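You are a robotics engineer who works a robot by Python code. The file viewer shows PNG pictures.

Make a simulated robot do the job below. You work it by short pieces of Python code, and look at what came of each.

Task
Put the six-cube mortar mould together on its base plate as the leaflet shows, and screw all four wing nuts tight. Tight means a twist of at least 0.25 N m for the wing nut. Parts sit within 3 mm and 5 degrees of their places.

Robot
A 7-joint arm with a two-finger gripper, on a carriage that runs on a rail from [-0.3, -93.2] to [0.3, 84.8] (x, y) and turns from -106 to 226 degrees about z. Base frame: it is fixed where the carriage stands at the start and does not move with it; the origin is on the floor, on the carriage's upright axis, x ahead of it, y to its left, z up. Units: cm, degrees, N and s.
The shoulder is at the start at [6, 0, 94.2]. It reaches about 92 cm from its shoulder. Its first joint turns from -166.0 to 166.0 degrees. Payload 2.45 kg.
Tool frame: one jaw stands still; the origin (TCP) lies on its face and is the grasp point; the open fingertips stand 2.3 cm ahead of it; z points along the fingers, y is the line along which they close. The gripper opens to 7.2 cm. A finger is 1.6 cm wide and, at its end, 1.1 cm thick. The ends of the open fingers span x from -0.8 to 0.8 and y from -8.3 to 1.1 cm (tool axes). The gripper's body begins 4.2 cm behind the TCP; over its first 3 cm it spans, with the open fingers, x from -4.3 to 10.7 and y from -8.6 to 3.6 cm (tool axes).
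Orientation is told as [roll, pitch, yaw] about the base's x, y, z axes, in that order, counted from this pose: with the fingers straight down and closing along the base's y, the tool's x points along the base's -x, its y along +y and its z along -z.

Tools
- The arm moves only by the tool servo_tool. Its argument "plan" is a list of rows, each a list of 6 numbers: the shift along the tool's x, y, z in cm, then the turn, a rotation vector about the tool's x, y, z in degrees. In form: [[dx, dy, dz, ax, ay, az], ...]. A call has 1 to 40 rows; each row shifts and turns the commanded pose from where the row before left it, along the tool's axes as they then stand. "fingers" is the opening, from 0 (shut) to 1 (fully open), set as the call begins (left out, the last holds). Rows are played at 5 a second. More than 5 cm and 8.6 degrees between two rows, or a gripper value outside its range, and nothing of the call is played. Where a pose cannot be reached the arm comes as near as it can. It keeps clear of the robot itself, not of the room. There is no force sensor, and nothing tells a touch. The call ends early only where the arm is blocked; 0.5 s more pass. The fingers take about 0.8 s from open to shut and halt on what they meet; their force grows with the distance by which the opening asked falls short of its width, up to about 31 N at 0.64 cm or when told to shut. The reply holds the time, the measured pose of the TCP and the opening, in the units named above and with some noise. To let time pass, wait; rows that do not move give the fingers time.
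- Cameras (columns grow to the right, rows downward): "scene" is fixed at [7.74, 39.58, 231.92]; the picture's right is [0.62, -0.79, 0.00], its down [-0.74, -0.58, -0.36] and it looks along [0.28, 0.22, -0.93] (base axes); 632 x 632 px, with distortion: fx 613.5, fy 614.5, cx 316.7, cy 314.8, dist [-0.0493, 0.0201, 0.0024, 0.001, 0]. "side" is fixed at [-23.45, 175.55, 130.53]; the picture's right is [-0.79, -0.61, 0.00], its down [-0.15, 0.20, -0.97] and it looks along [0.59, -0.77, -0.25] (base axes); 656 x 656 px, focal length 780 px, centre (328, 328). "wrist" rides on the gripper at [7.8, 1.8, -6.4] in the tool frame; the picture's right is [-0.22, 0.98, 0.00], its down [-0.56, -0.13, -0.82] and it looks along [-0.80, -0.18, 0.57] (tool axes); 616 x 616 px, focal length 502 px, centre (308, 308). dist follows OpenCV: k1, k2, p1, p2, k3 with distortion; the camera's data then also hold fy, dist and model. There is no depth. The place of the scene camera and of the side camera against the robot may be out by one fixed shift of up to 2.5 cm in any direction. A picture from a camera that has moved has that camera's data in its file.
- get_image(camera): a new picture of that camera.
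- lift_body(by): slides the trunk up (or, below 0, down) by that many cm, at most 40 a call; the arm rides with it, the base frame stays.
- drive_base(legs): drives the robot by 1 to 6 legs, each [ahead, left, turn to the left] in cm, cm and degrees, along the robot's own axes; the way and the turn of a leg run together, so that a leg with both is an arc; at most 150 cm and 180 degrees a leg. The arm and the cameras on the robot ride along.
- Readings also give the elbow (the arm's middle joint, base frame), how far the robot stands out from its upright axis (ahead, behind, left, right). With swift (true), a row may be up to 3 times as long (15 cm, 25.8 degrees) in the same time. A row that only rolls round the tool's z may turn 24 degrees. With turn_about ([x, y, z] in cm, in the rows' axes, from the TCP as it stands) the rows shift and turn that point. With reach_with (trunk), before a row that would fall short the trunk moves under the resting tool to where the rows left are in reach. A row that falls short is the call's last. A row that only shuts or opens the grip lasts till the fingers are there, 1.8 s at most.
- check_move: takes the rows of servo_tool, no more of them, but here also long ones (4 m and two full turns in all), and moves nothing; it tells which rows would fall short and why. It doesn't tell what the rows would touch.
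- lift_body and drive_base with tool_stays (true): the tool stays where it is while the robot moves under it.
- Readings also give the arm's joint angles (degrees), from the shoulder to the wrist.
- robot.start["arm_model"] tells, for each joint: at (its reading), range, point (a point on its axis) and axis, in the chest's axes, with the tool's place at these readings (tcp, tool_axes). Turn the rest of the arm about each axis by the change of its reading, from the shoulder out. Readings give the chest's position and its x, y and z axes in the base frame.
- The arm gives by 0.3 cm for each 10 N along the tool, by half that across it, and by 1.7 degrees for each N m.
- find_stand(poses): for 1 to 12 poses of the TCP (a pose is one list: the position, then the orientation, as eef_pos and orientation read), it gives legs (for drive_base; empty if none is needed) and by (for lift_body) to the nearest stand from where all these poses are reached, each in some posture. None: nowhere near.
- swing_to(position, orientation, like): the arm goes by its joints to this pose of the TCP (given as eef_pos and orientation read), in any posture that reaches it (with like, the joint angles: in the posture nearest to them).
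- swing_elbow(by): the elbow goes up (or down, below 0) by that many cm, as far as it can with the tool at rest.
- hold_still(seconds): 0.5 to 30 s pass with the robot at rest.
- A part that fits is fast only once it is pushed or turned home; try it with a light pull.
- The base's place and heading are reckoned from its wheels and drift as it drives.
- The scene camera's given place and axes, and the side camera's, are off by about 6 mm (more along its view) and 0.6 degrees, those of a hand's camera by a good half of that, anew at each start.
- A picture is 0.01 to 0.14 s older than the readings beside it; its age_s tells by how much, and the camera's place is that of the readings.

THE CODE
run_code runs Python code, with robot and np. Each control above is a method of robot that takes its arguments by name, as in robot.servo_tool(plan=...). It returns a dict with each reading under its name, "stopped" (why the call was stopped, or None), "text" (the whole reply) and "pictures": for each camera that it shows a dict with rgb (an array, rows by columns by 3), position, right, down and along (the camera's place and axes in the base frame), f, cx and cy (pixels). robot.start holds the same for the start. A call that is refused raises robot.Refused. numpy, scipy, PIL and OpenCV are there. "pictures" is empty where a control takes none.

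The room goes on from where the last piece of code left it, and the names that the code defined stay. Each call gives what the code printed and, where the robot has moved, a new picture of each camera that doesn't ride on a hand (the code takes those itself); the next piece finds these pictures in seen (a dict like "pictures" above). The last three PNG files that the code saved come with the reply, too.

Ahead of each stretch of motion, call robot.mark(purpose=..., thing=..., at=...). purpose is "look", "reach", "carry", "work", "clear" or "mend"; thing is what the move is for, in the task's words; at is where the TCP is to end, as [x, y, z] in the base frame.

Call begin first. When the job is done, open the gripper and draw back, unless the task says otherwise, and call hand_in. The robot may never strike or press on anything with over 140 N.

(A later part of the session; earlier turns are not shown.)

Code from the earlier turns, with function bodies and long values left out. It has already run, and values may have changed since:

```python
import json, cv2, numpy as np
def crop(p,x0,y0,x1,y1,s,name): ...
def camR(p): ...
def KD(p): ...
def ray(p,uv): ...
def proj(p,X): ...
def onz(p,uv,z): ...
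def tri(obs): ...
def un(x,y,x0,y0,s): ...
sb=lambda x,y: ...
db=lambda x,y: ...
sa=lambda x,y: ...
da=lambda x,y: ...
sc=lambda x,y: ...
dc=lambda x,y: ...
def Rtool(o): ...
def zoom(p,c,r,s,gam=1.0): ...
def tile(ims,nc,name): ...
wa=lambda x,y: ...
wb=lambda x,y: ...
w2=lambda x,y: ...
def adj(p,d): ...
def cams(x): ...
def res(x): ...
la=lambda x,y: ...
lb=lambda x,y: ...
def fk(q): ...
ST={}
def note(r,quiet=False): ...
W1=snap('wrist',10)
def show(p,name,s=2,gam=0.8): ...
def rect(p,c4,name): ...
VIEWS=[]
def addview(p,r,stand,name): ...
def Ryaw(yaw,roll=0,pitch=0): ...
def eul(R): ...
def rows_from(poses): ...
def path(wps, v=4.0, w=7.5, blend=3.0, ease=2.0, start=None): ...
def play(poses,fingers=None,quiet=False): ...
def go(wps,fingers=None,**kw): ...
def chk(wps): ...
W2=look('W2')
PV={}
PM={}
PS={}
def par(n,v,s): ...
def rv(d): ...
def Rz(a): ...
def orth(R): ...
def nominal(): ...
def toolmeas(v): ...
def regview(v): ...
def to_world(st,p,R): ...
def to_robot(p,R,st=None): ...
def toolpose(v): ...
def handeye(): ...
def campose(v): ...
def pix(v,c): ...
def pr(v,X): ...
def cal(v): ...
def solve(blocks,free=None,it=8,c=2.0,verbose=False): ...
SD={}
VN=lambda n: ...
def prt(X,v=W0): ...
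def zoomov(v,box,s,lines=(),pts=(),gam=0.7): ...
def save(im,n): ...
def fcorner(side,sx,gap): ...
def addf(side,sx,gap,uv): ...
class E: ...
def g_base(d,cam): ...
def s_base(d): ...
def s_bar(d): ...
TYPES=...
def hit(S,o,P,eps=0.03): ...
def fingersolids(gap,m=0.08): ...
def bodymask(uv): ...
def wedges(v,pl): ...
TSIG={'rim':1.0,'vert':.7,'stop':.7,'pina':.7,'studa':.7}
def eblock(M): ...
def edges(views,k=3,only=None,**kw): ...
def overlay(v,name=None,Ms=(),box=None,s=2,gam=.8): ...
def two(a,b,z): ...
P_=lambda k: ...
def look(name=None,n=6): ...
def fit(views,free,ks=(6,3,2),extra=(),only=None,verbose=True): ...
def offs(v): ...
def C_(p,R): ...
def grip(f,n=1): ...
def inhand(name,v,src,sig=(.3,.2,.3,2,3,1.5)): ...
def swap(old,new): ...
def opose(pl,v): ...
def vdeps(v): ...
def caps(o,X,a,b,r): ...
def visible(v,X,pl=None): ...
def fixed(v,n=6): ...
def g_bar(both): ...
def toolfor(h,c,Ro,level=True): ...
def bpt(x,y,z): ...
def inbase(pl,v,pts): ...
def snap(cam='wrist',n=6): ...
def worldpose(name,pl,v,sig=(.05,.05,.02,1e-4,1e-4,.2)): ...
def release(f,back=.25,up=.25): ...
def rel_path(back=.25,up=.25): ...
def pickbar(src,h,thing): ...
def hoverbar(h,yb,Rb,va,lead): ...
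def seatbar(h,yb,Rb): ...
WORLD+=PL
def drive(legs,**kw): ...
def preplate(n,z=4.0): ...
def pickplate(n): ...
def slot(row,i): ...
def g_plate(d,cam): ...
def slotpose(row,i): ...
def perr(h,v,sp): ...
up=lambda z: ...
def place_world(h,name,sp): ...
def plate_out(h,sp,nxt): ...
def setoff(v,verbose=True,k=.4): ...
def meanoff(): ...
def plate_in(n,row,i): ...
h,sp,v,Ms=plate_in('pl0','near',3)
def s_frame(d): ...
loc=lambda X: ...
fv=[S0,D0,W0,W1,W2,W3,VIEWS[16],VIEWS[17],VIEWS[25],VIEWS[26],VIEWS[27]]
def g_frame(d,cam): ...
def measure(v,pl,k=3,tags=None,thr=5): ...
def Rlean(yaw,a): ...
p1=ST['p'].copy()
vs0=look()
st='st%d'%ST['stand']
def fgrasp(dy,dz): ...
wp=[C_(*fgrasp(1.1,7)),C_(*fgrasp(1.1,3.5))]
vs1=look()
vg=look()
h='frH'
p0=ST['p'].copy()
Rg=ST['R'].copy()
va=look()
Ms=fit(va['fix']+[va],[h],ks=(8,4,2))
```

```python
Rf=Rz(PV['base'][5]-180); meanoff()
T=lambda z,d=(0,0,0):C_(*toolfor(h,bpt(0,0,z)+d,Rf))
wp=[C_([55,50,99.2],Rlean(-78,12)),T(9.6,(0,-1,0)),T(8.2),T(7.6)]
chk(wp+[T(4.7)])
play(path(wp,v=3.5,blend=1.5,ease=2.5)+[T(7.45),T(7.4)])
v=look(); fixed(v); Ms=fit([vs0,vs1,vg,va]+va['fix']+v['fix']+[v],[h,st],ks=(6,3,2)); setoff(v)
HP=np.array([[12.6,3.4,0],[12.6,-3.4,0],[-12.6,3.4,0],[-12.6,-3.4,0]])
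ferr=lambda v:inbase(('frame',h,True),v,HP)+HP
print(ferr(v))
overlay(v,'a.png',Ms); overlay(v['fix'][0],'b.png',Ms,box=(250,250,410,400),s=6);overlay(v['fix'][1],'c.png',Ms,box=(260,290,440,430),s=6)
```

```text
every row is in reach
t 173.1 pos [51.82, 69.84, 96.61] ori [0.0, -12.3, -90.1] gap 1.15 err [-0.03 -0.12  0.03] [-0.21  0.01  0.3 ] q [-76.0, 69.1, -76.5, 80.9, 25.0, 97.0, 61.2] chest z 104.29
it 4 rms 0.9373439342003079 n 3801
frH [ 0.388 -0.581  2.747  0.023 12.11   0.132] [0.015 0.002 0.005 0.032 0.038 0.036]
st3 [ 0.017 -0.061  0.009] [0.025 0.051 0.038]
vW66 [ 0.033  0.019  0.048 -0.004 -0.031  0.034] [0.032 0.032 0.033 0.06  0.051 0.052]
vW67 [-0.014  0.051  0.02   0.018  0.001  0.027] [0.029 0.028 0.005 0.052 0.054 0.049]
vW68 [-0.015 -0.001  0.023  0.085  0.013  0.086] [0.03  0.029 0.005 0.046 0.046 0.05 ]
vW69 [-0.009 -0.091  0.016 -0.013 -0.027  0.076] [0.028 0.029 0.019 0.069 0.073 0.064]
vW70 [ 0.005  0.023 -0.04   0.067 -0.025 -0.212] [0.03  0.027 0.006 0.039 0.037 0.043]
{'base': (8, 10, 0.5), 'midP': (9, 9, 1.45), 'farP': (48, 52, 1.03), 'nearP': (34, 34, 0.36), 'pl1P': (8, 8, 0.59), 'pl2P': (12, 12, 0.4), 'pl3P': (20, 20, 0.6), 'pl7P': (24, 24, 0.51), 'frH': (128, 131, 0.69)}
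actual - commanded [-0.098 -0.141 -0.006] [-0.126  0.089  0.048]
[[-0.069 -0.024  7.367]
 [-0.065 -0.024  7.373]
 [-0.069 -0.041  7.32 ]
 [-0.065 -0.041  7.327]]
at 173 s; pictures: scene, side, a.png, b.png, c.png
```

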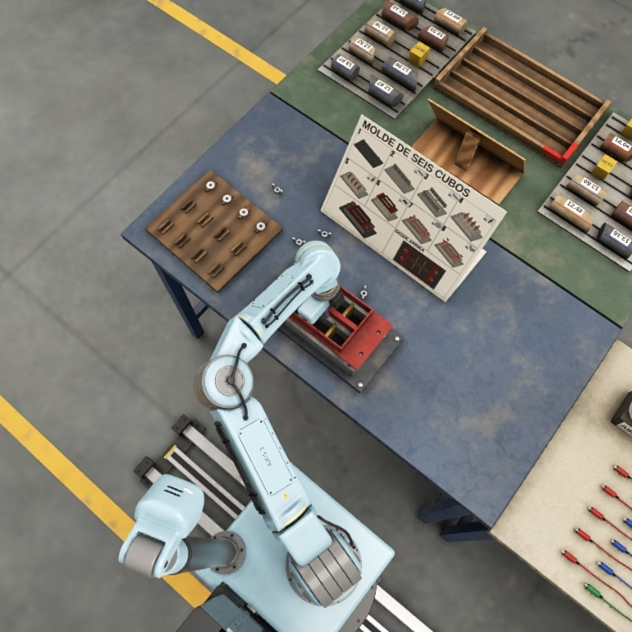

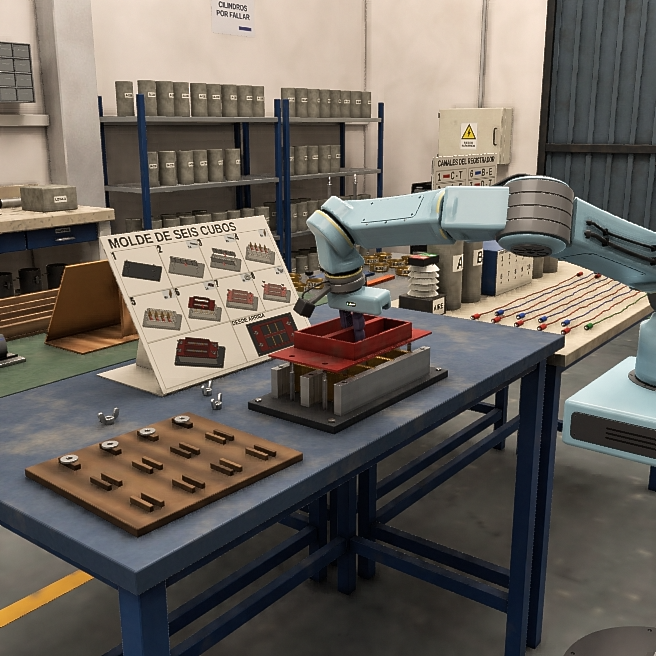

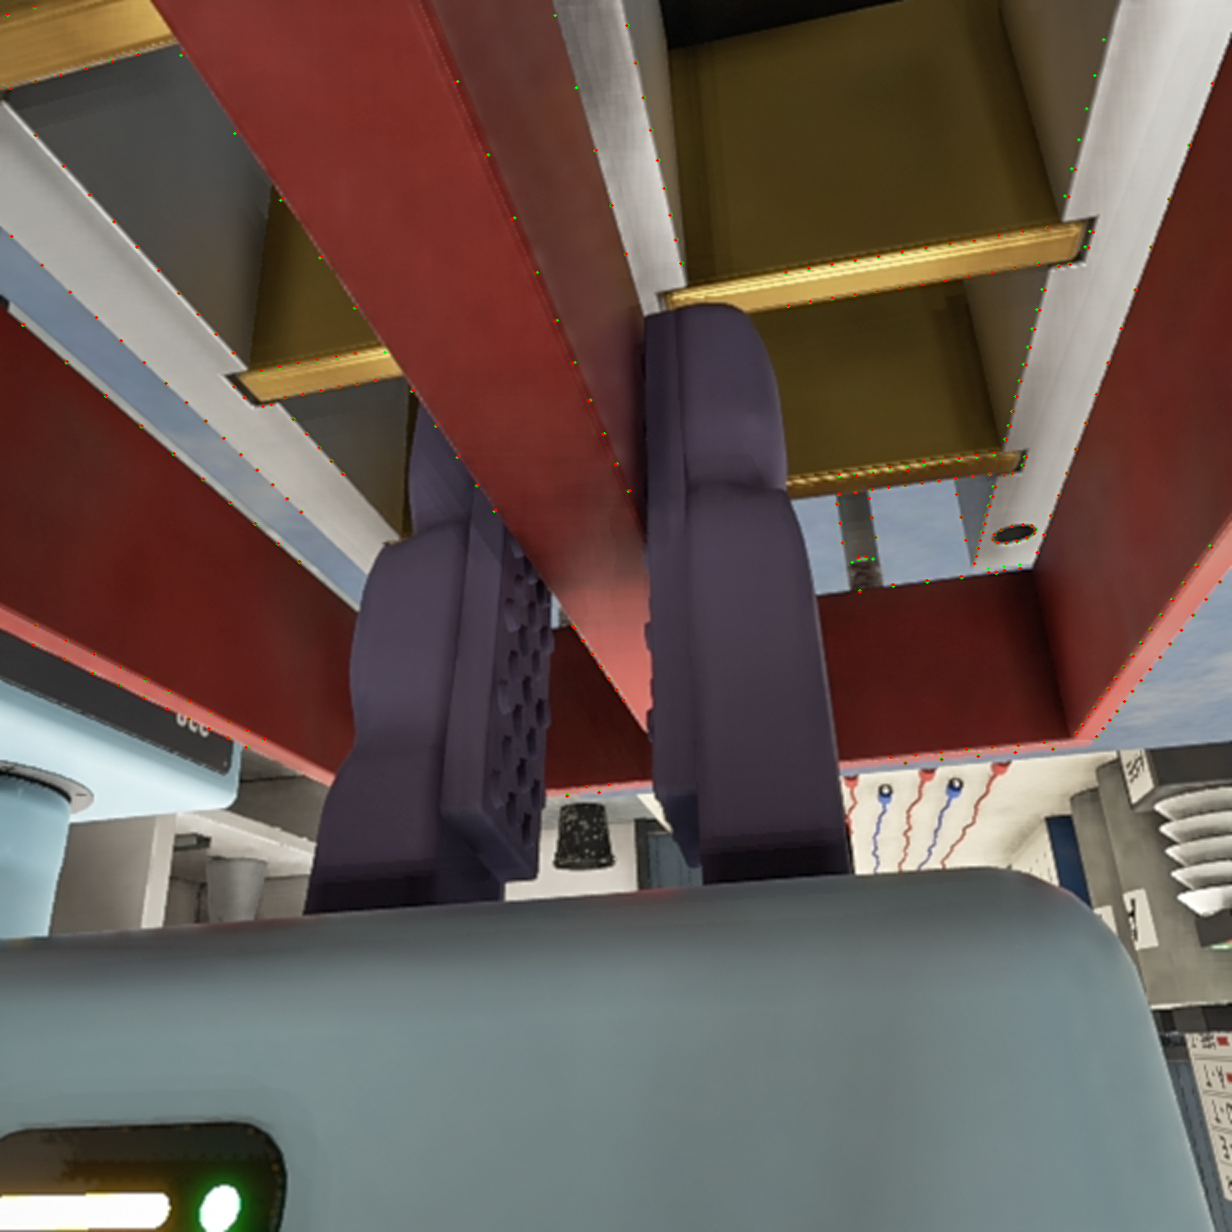

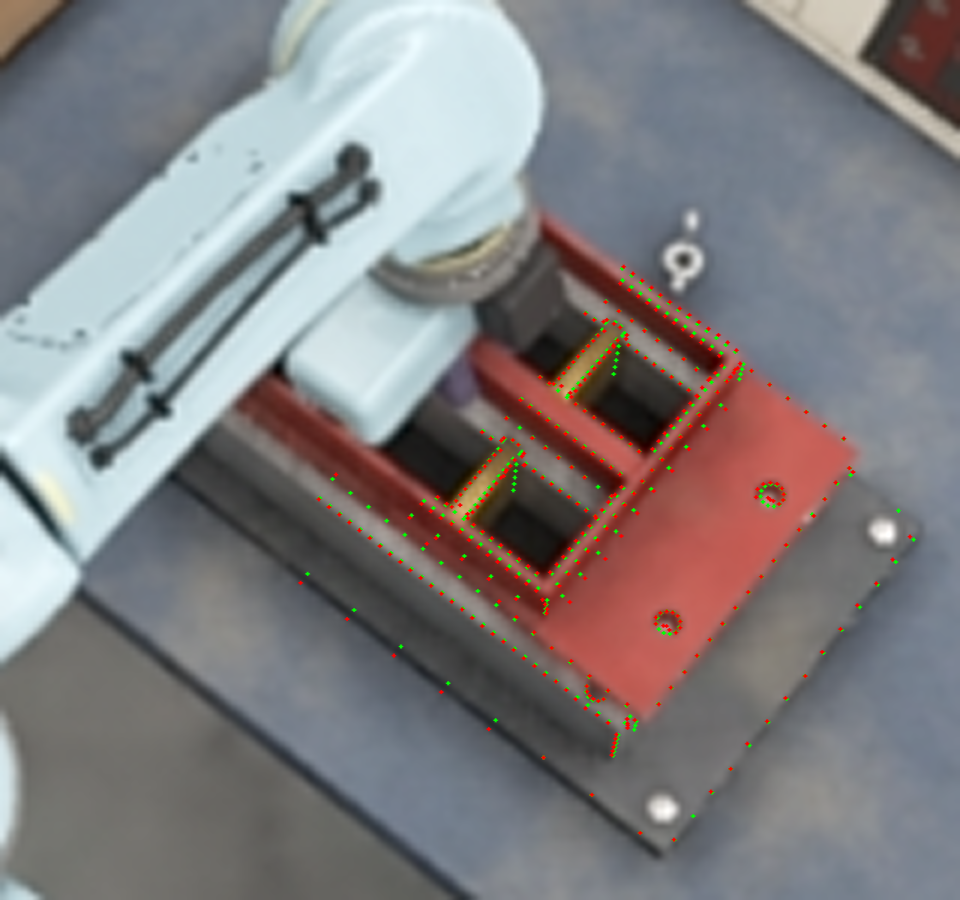

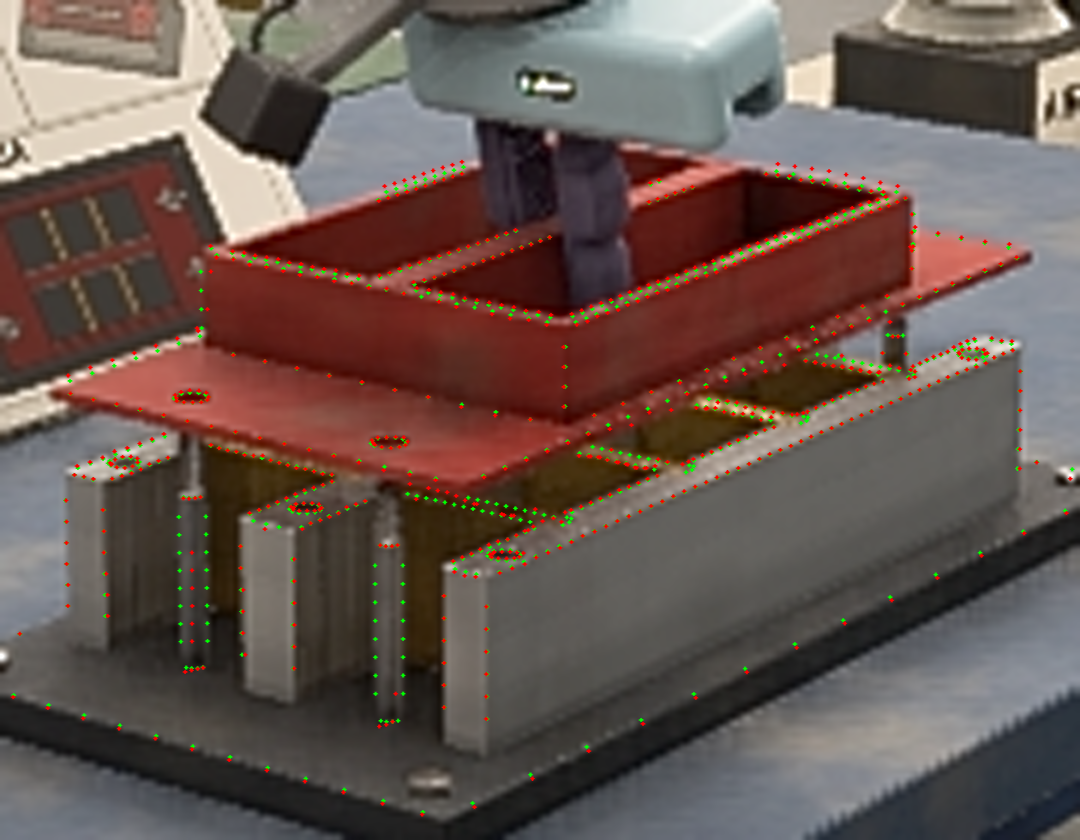

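```python
print(ST['r']['elbow'])
go([T(7.05),T(6.35)],v=.35,ease=1,blend=0)
v=look(); fixed(v); Ms=fit(v['fix']+[v],[h],ks=(6,3,2),verbose=False); e=ferr(v); print(PV[h],offs(v)[0]); print(e)
if e[:,2].max()<6.6:
    go([T(4.72)],v=.6,ease=1.5)
    v=look(); fixed(v); Ms=fit(v['fix']+[v],[h],ks=(8,4,2),verbose=False); e=ferr(v); print(PV[h],offs(v)[0]); print(e)
overlay(v,'a.png',Ms,s=1); save(zoomov(v['fix'][1],(260,290,440,430),6),'c.png')
```

```text
[19.47, 70.64, 117.98]
t 174.2 pos [51.88, 69.86, 95.46] ori [0.0, -12.3, -90.1] gap 1.15 err [ 0.05 -0.12 -0.09] [-0.24  0.01  0.24] q [-76.1, 69.9, -76.1, 81.5, 26.3, 95.9, 61.4] chest z 104.29
[ 0.397 -0.576  2.743  0.021 12.093  0.083] [-0.095 -0.209 -0.061]
[[-0.109  0.013  6.295]
 [-0.096  0.013  6.316]
 [-0.109 -0.032  6.208]
 [-0.097 -0.032  6.229]]
t 175.4 pos [51.67, 69.82, 94.35] ori [-0.1, -12.1, -90.2] gap 1.15 err [-0.15 -0.15  0.43] [-0.06  0.11  0.07] q [-76.2, 70.9, -75.6, 82.1, 28.0, 94.5, 61.7] chest z 104.31
[ 0.389 -0.577  2.739  0.034 12.15  -0.053] [-0.171 -0.164  0.374]
[[-0.073  0.062  5.077]
 [-0.074  0.062  5.078]
 [-0.073  0.068  5.059]
 [-0.074  0.068  5.061]]
at 175 s; pictures: scene, side, a.png, c.png
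```

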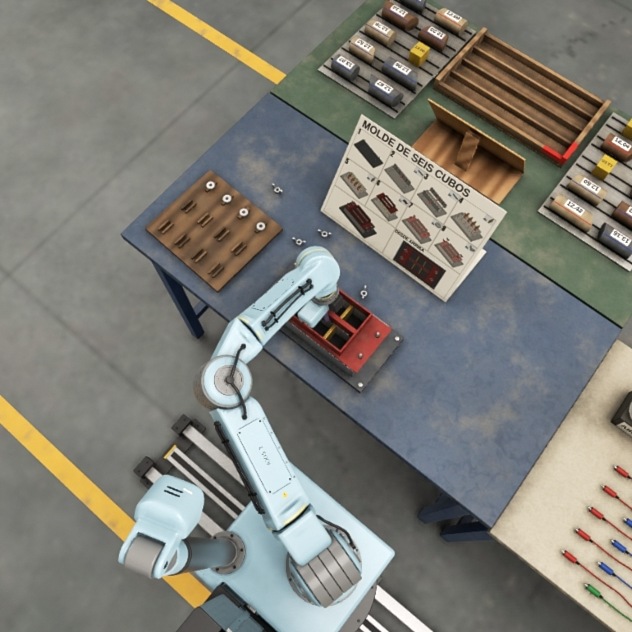

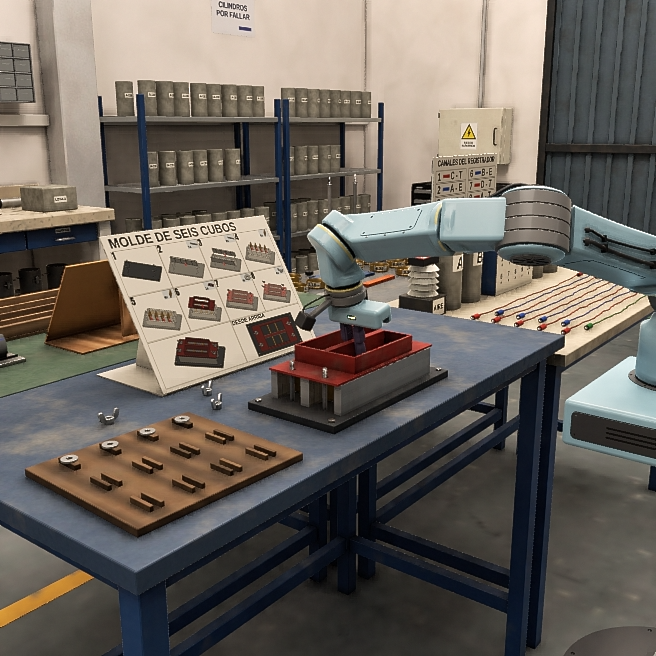

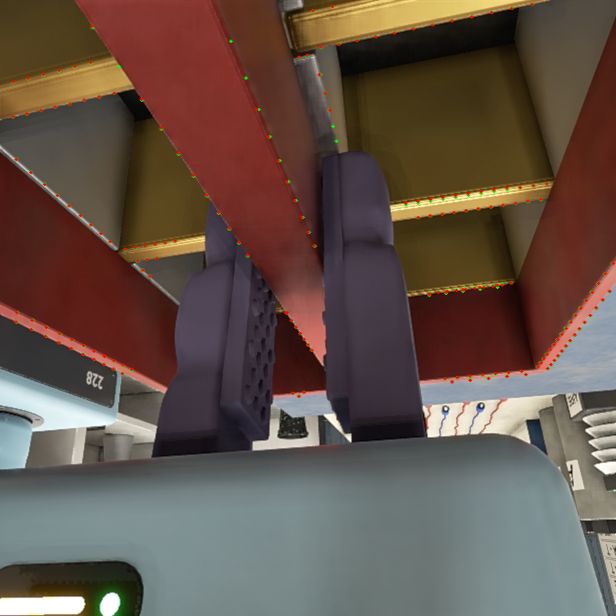

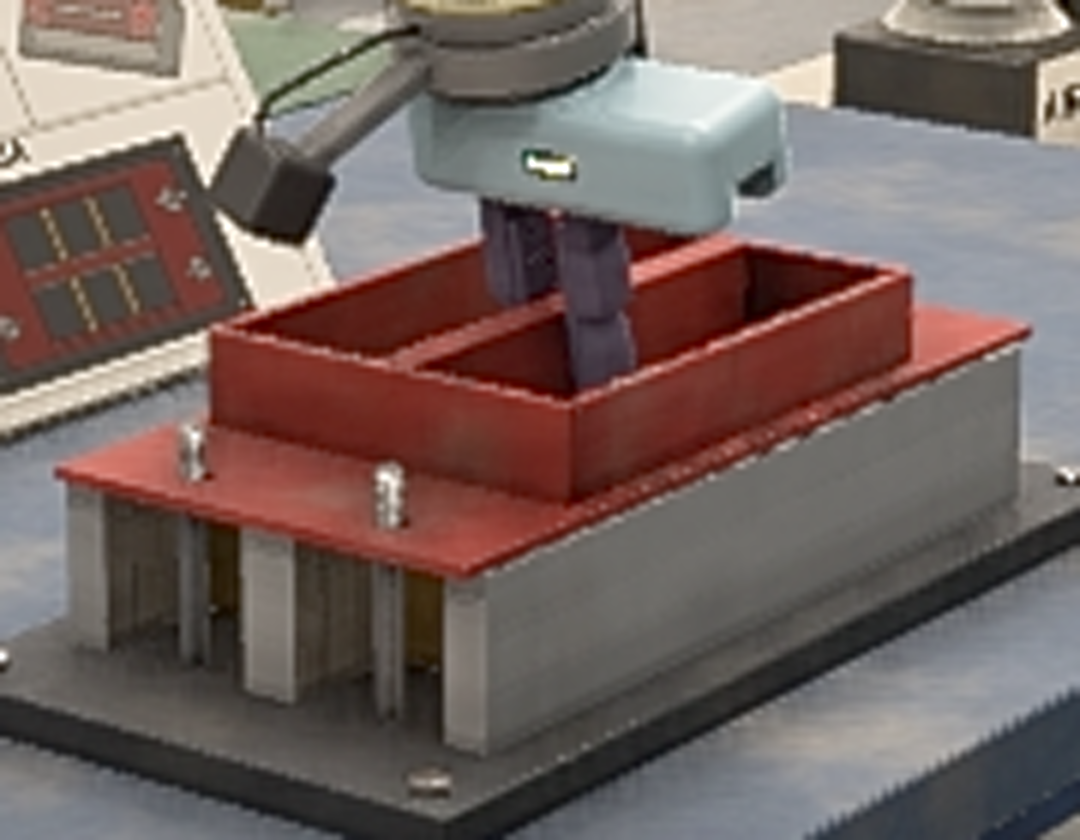

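```python
worldpose('frP',('frame',h,True),v,(.05,.05,.03,1e-4,1e-4,.2))
def g_washer(d,cam):
    Ro,Ri,t=d; e=E(); e.circ([0,0,0],Ro,40,1,'wo'); e.circ([0,0,0],Ri,16,-1,'wi')
    a=np.arctan2(cam[1],cam[0]); e.circ([0,0,-t],Ro,10,0,'wb',a-1,a+1); return e.out()
TYPES['washer']=(g_washer,lambda d:[('c',[0,0],d[0],-d[2],0)],['dwash']); TSIG.update(wo=.5,wi=.5,wb=.8)
par('dwash',[1.2,.43,.2],[.1,.05,.05])
for i in range(4): par('wa%d'%i,[*(P_('washer%d'%(i+1))),0,0,0],[.3,.3,.3,1e-4,1e-4,1e-4])
WA=[('washer','wa%d'%i) for i in range(4)]; WORLD+=WA
cand=[]
for x in VIEWS[22:66]:
    uv=pr(x,[PV['wa%d'%i][:3] for i in range(4)]); c,Rc=campose(x); d=np.array([(PV['wa%d'%i][:3]-c)@Rc[2] for i in range(4)])
    ok=(uv[:,0]>20)&(uv[:,0]<600)&(uv[:,1]>20)&(uv[:,1]<420)&(d>0)&(d<30)
    if ok.any(): cand.append(x); x['world']=x['world']+WA
print([x['name'] for x in cand]); W1['world']=W1['world']+WA; W2['world']=W2['world']+WA
wn=['wa%d'%i for i in range(4)]
for k in (6,3,2):
    Ms=edges(cand+[W1,W2],k,only=['washer']); solve([eblock(M) for M in Ms]+[(wn,lambda:np.diff([PV[n][2] for n in wn])/.01)],free=['dwash']+wn,it=4,verbose=True)
for n in ['dwash']+wn: print(n,PV[n],SD[n])
x=VIEWS[29]; overlay(x,'a.png',Ms)
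ims=[]
for i,c in ((13,(55,55)),(6,(48,400)),(23,(452,410)),(25,(495,175)),(45,(552,385))): ims.append(zoomov(VIEWS[i],(c[0]-60,c[1]-60,c[0]+60,c[1]+60),5))
tile(ims,3,'b.png')
for x_ in (75,76,77,78,79):
    print(x_,end=' '); chk([(ST['p']+[0,0,8],ST['R']),([60,35.1,100],Ryaw(-30)),([x_,35.1,87.5],Ryaw(-30))])
```

```text
['W23', 'W24', 'W29', 'W30', 'W36', 'W37', 'W41', 'W42', 'W46', 'W47', 'W51', 'W52', 'W56', 'W57', 'W61']
it 3 rms 1.0189116455358709 n 1586
it 3 rms 0.937422792793377 n 1618
it 3 rms 0.9367903751804948 n 1619
dwash [1.159 0.414 0.013] [0.002 0.003 0.005]
wa0 [ 62.324 119.518  87.371   0.      0.      0.   ] [0.014 0.004 0.008 0.    0.    0.   ]
wa1 [ 61.965 113.103  87.382   0.      0.      0.   ] [0.011 0.004 0.006 0.    0.    0.   ]
wa2 [ 61.611 106.74   87.386   0.      0.      0.   ] [0.006 0.003 0.004 0.    0.    0.   ]
wa3 [ 61.283 100.328  87.396   0.      0.      0.   ] [0.009 0.007 0.005 0.    0.    0.   ]
75 every row is in reach
76 every row is in reach
77 every row is in reach
78 every row is in reach
79 every row is in reach
at 175 s; pictures: scene, side, a.png, b.png
```

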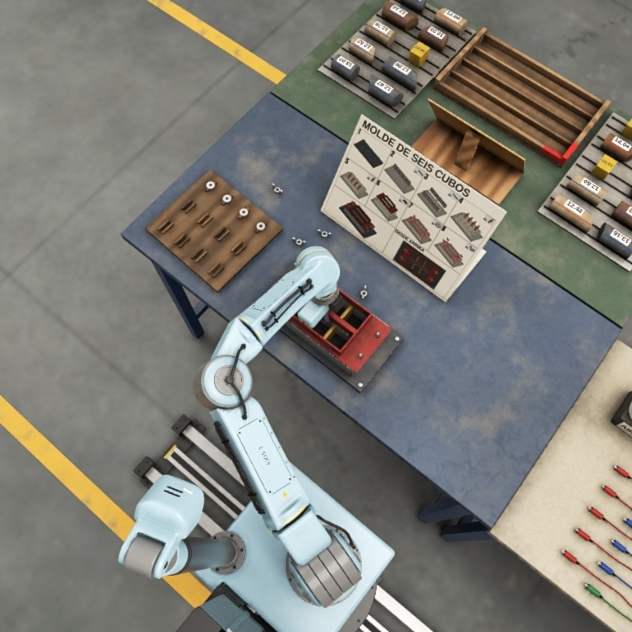

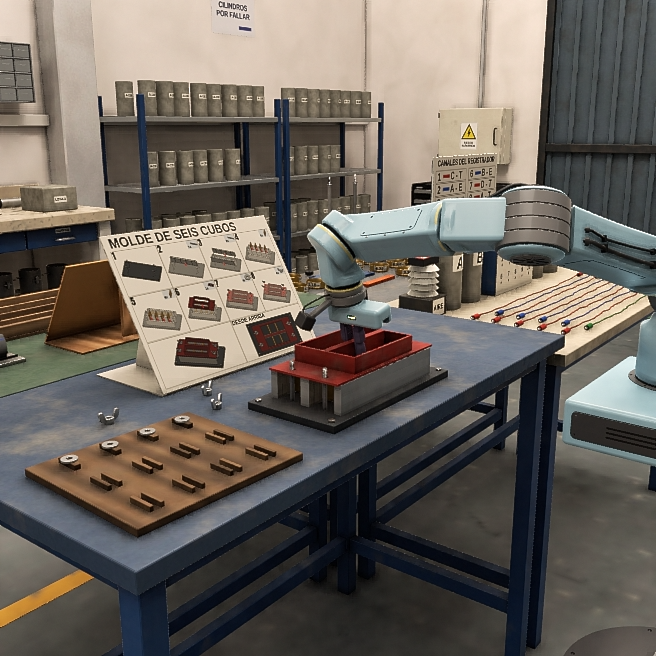

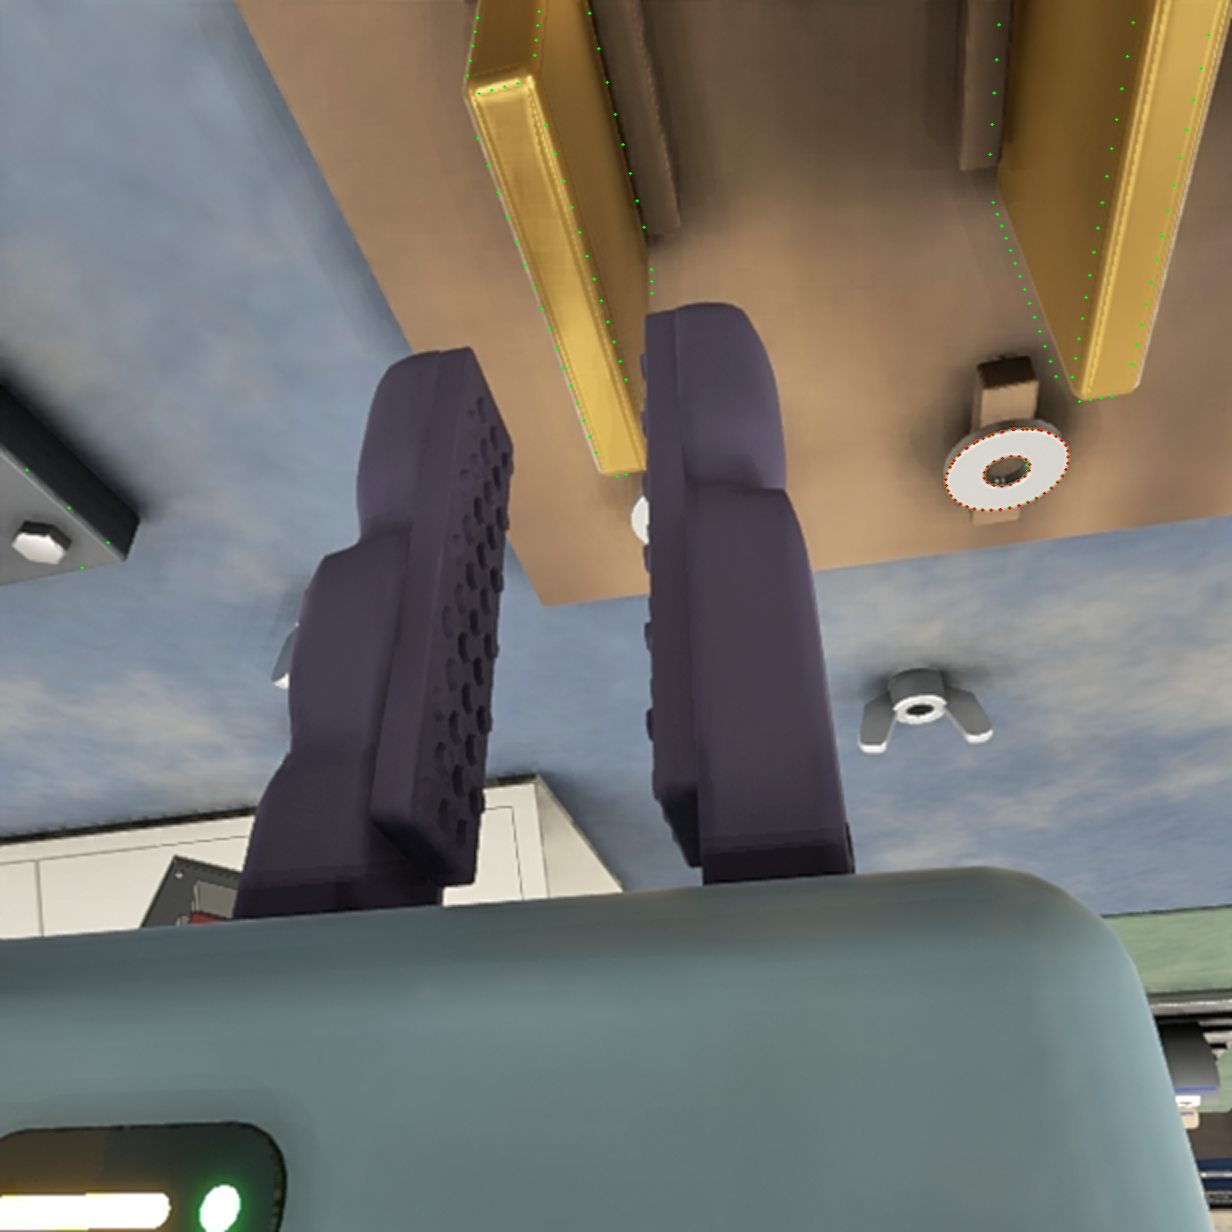

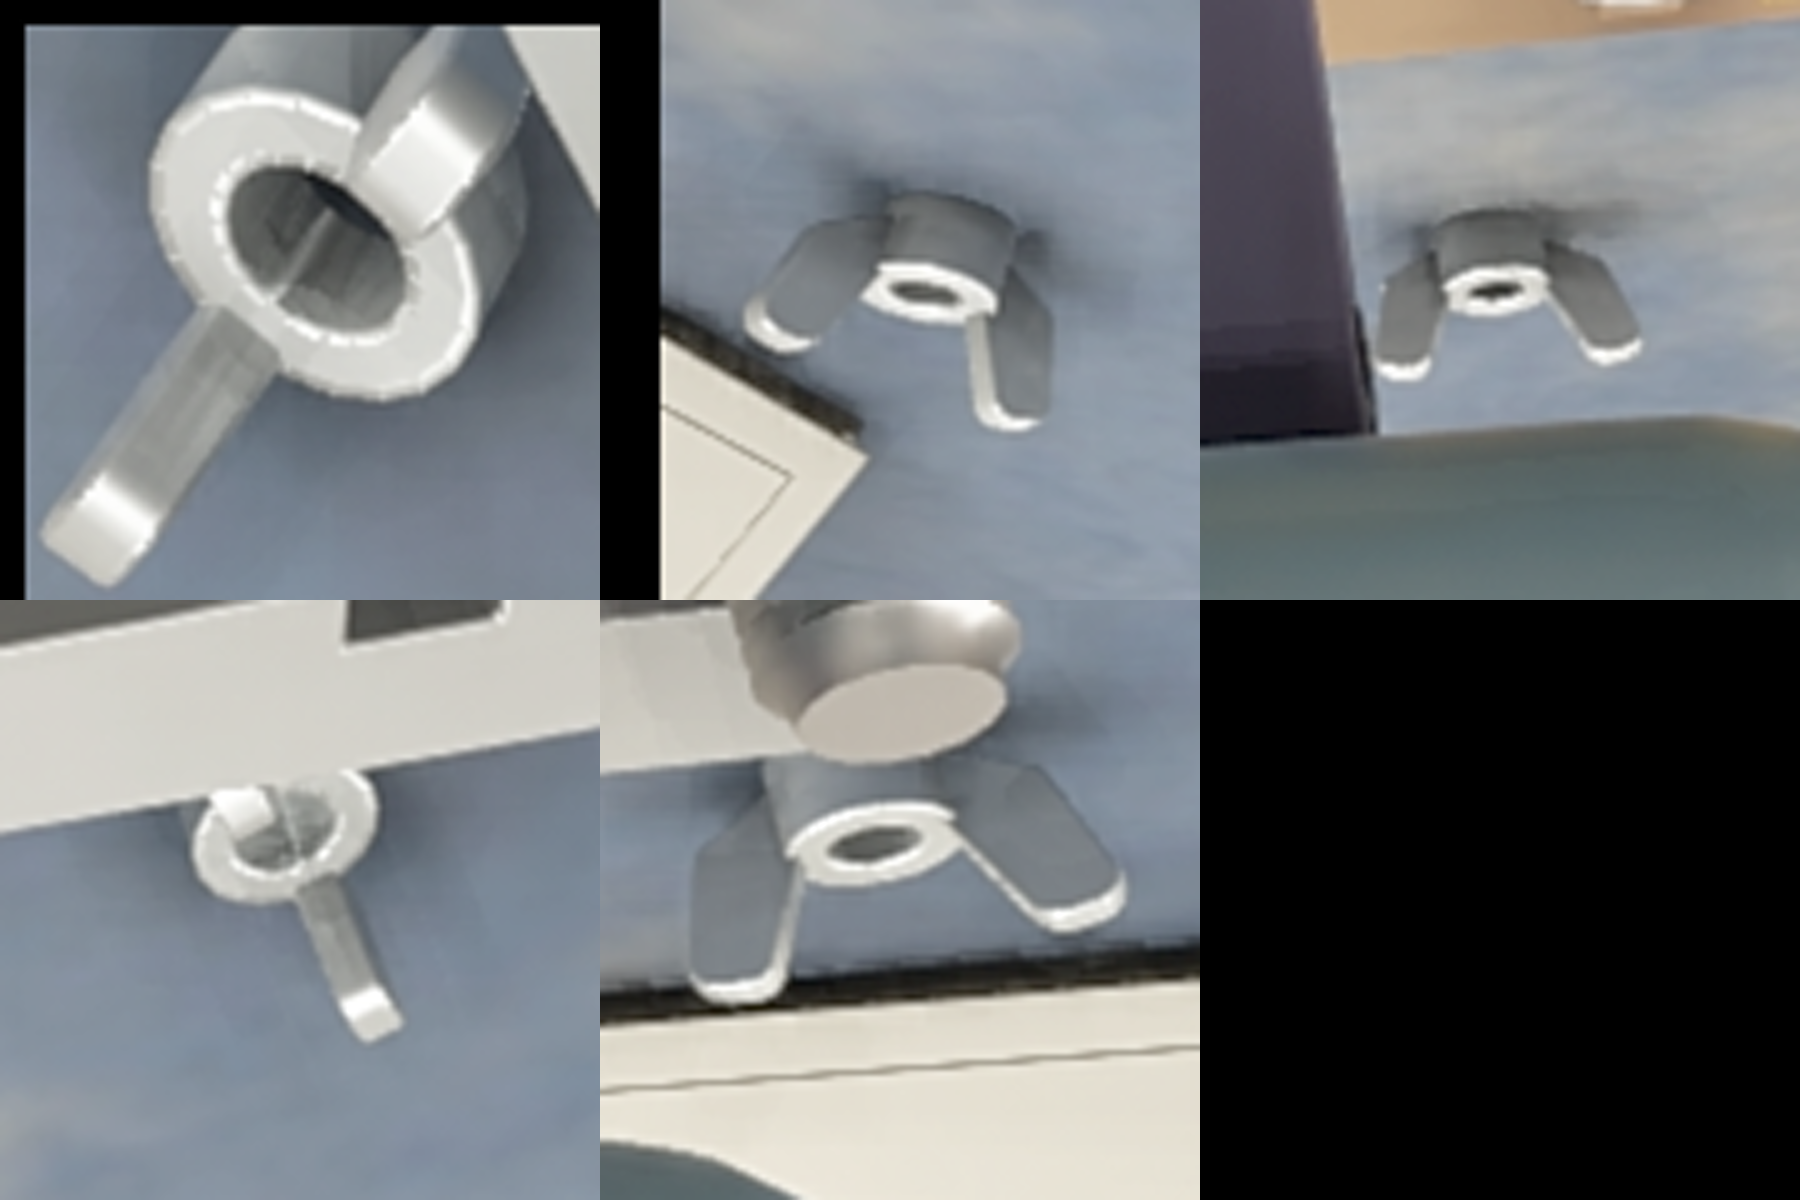

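```python
swap('frH',('frame','frP')); PV['frP'][2]=PM['frP'][2]=PV['base'][2]+5.04
robot.mark(purpose='clear',thing='red top frame',at=[54,62,105])
pre=rel_path(back=.25,up=.35)[1:]; play(pre,fingers=0.43,quiet=True); p1=pre[-1][0]
go([(p1+[0,0,5],ST['R']),([54,60,105],Rlean(-48,2))],blend=2)
robot.mark(purpose='reach',thing='washer',at=[62.4,120.7,89.15])
drive([[0.4-49*np.sin(np.radians(1.2))*0,48.8,0]])
print(ST['r']['elbow'])
vs0=look(); fixed(vs0); st='st%d'%ST['stand']
par('dwash',[1.165,.42,.27],[.02,.02,.01])
def g_washer(d,cam):
    Ro,Ri,t=d; e=E(); e.circ([0,0,0],Ro,48,1,'wo'); e.circ([0,0,0],Ri,20,-1,'wi'); return e.out()
TYPES['washer']=(g_washer,TYPES['washer'][1],['dwash'])
for n in wn: PM[n]=PV[n].copy(); PS[n]=np.array([.1,.1,.02,1e-4,1e-4,1e-4])
overlay(vs0,'a.png')
```

```text
t 178.6 pos [54.02, 59.8, 104.98] ori [-0.2, -1.9, -47.8] gap 3.04 err [ 0.02 -0.2  -0.02] [-0.06  0.22  0.19] q [-66.7, 46.9, -65.2, 90.7, 19.0, 83.3, 17.0] chest z 104.26
t 181.7 pos [54.32, 108.79, 105.0] ori [-0.2, -1.9, -47.8] gap 3.04 q [-66.7, 47.0, -65.2, 90.7, 19.0, 83.3, 17.1] stopped None
[0.79, 83.89, -1.1] [0.37, 84.08, 104.11] [[0.9999, -0.0162, -0.0003], [0.0162, 0.9999, -0.0001], [0.0003, 0.0001, 1.0]]
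[22.08, 110.49, 130.69]
at 182 s; pictures: scene, side, a.png
```

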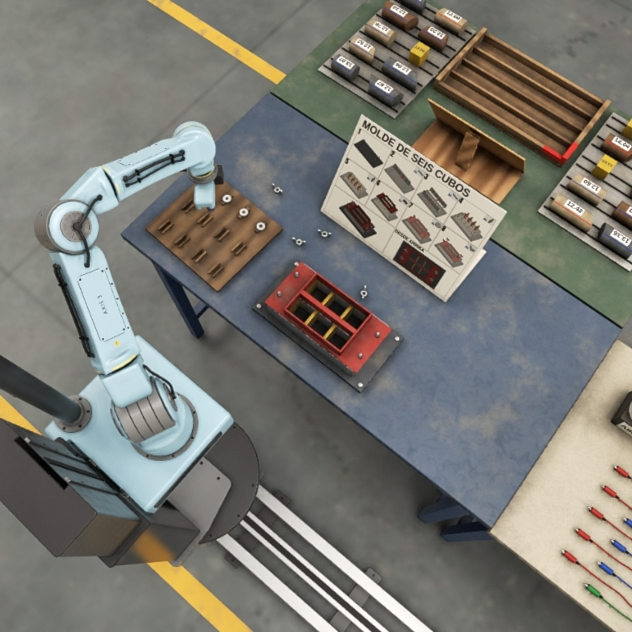

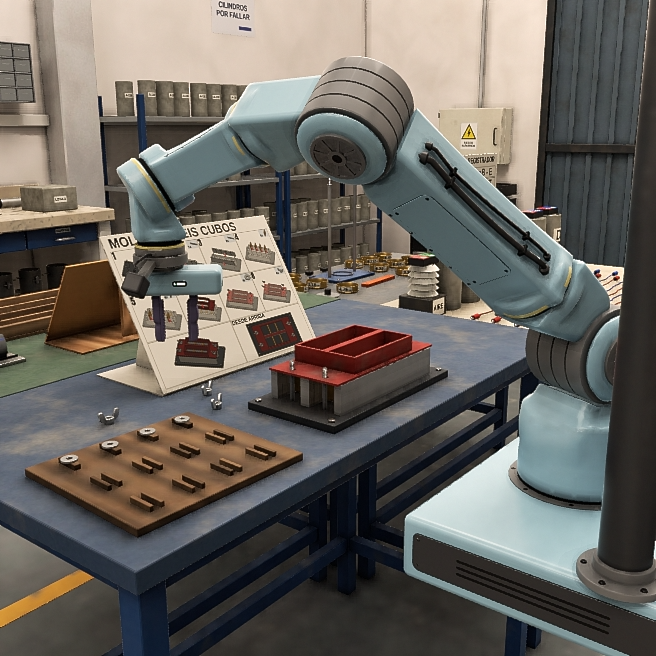

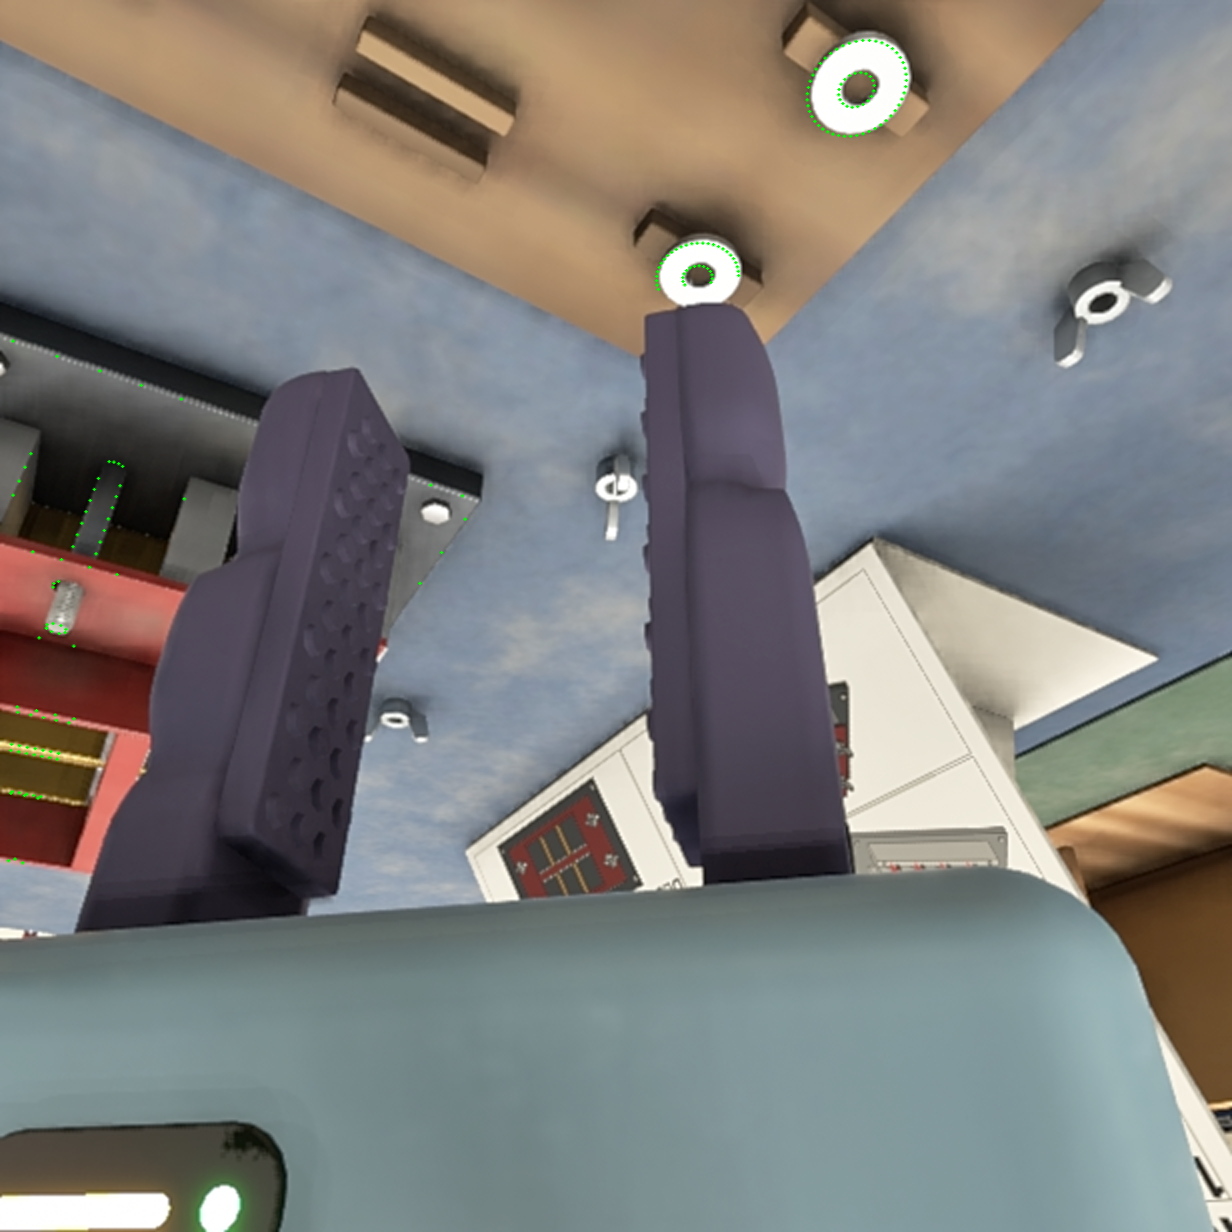

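```python
Ms=fit([vs0],[st],ks=(6,3,2)); ST['mp']=offs(vs0)[0]; ST['mr']=np.zeros(3); meanoff(); print(ST['mp'])
YW=-3.3
def wgrasp(n,dy,dz):
    R=Ryaw(YW); return PV[n][:3]+(1.2+dy)*R[:,1]+[0,0,2.3+dz],R
n='wa2'; robot.mark(purpose='reach',thing='washer',at=list(map(float,wgrasp(n,0,-.5)[0])))
a=C_(*wgrasp(n,.33,4)); play(path([(a[0],Ryaw(-8)),C_(*wgrasp(n,.33,1.2))],blend=1.5,ease=2.5)+[C_(*wgrasp(n,.33,1.0))])
v=look(); Ms=fit([vs0,v],[st,n],ks=(8,4,2)); setoff(v); overlay(v,'a.png',Ms)
```

```text
it 3 rms 0.673358518169353 n 180
st4 [-0.043 -0.227  0.096] [0.065 0.104 0.093]
vW73 [-0.    -0.001  0.009  0.11  -0.107  0.005] [0.05  0.05  0.027 0.047 0.073 0.078]
{'base': (18, 36, 0.73), 'midP': (2, 2, 0.97), 'nearP': (5, 5, 0.36), 'pl2P': (14, 14, 0.73), 'pl4P': (5, 5, 0.44), 'frP': (25, 25, 0.58), 'wa2': (68, 68, 0.49), 'wa3': (43, 43, 0.59)}
[-0.09  -0.014  0.045]
t 184.0 pos [61.82, 108.46, 90.76] ori [0.1, 0.2, -3.4] gap 3.04 err [-0.05  0.05  0.12] [ 0.11  0.19 -0.  ] q [-47.9, 57.9, -42.9, 80.4, 23.8, 68.8, -20.6] chest z 104.1
it 4 rms 1.0285463378017266 n 360
st4 [ 0.056 -0.248  0.165] [0.046 0.079 0.067]
wa2 [ 61.661 106.696  87.342   0.      0.      0.   ] [0.012 0.008 0.016 0.    0.    0.   ]
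vW73 [-0.031 -0.063 -0.003  0.109 -0.081 -0.125] [0.038 0.036 0.027 0.046 0.066 0.065]
vW74 [ 0.031  0.062  0.007  0.07  -0.112  0.111] [0.038 0.036 0.007 0.06  0.075 0.065]
{'wa1': (68, 68, 1.38), 'wa2': (68, 68, 1.16), 'wa3': (46, 46, 0.92)}
actual - commanded [-0.052  0.095  0.113] [0.11  0.083 0.116]
at 184 s; pictures: scene, side, a.png
```

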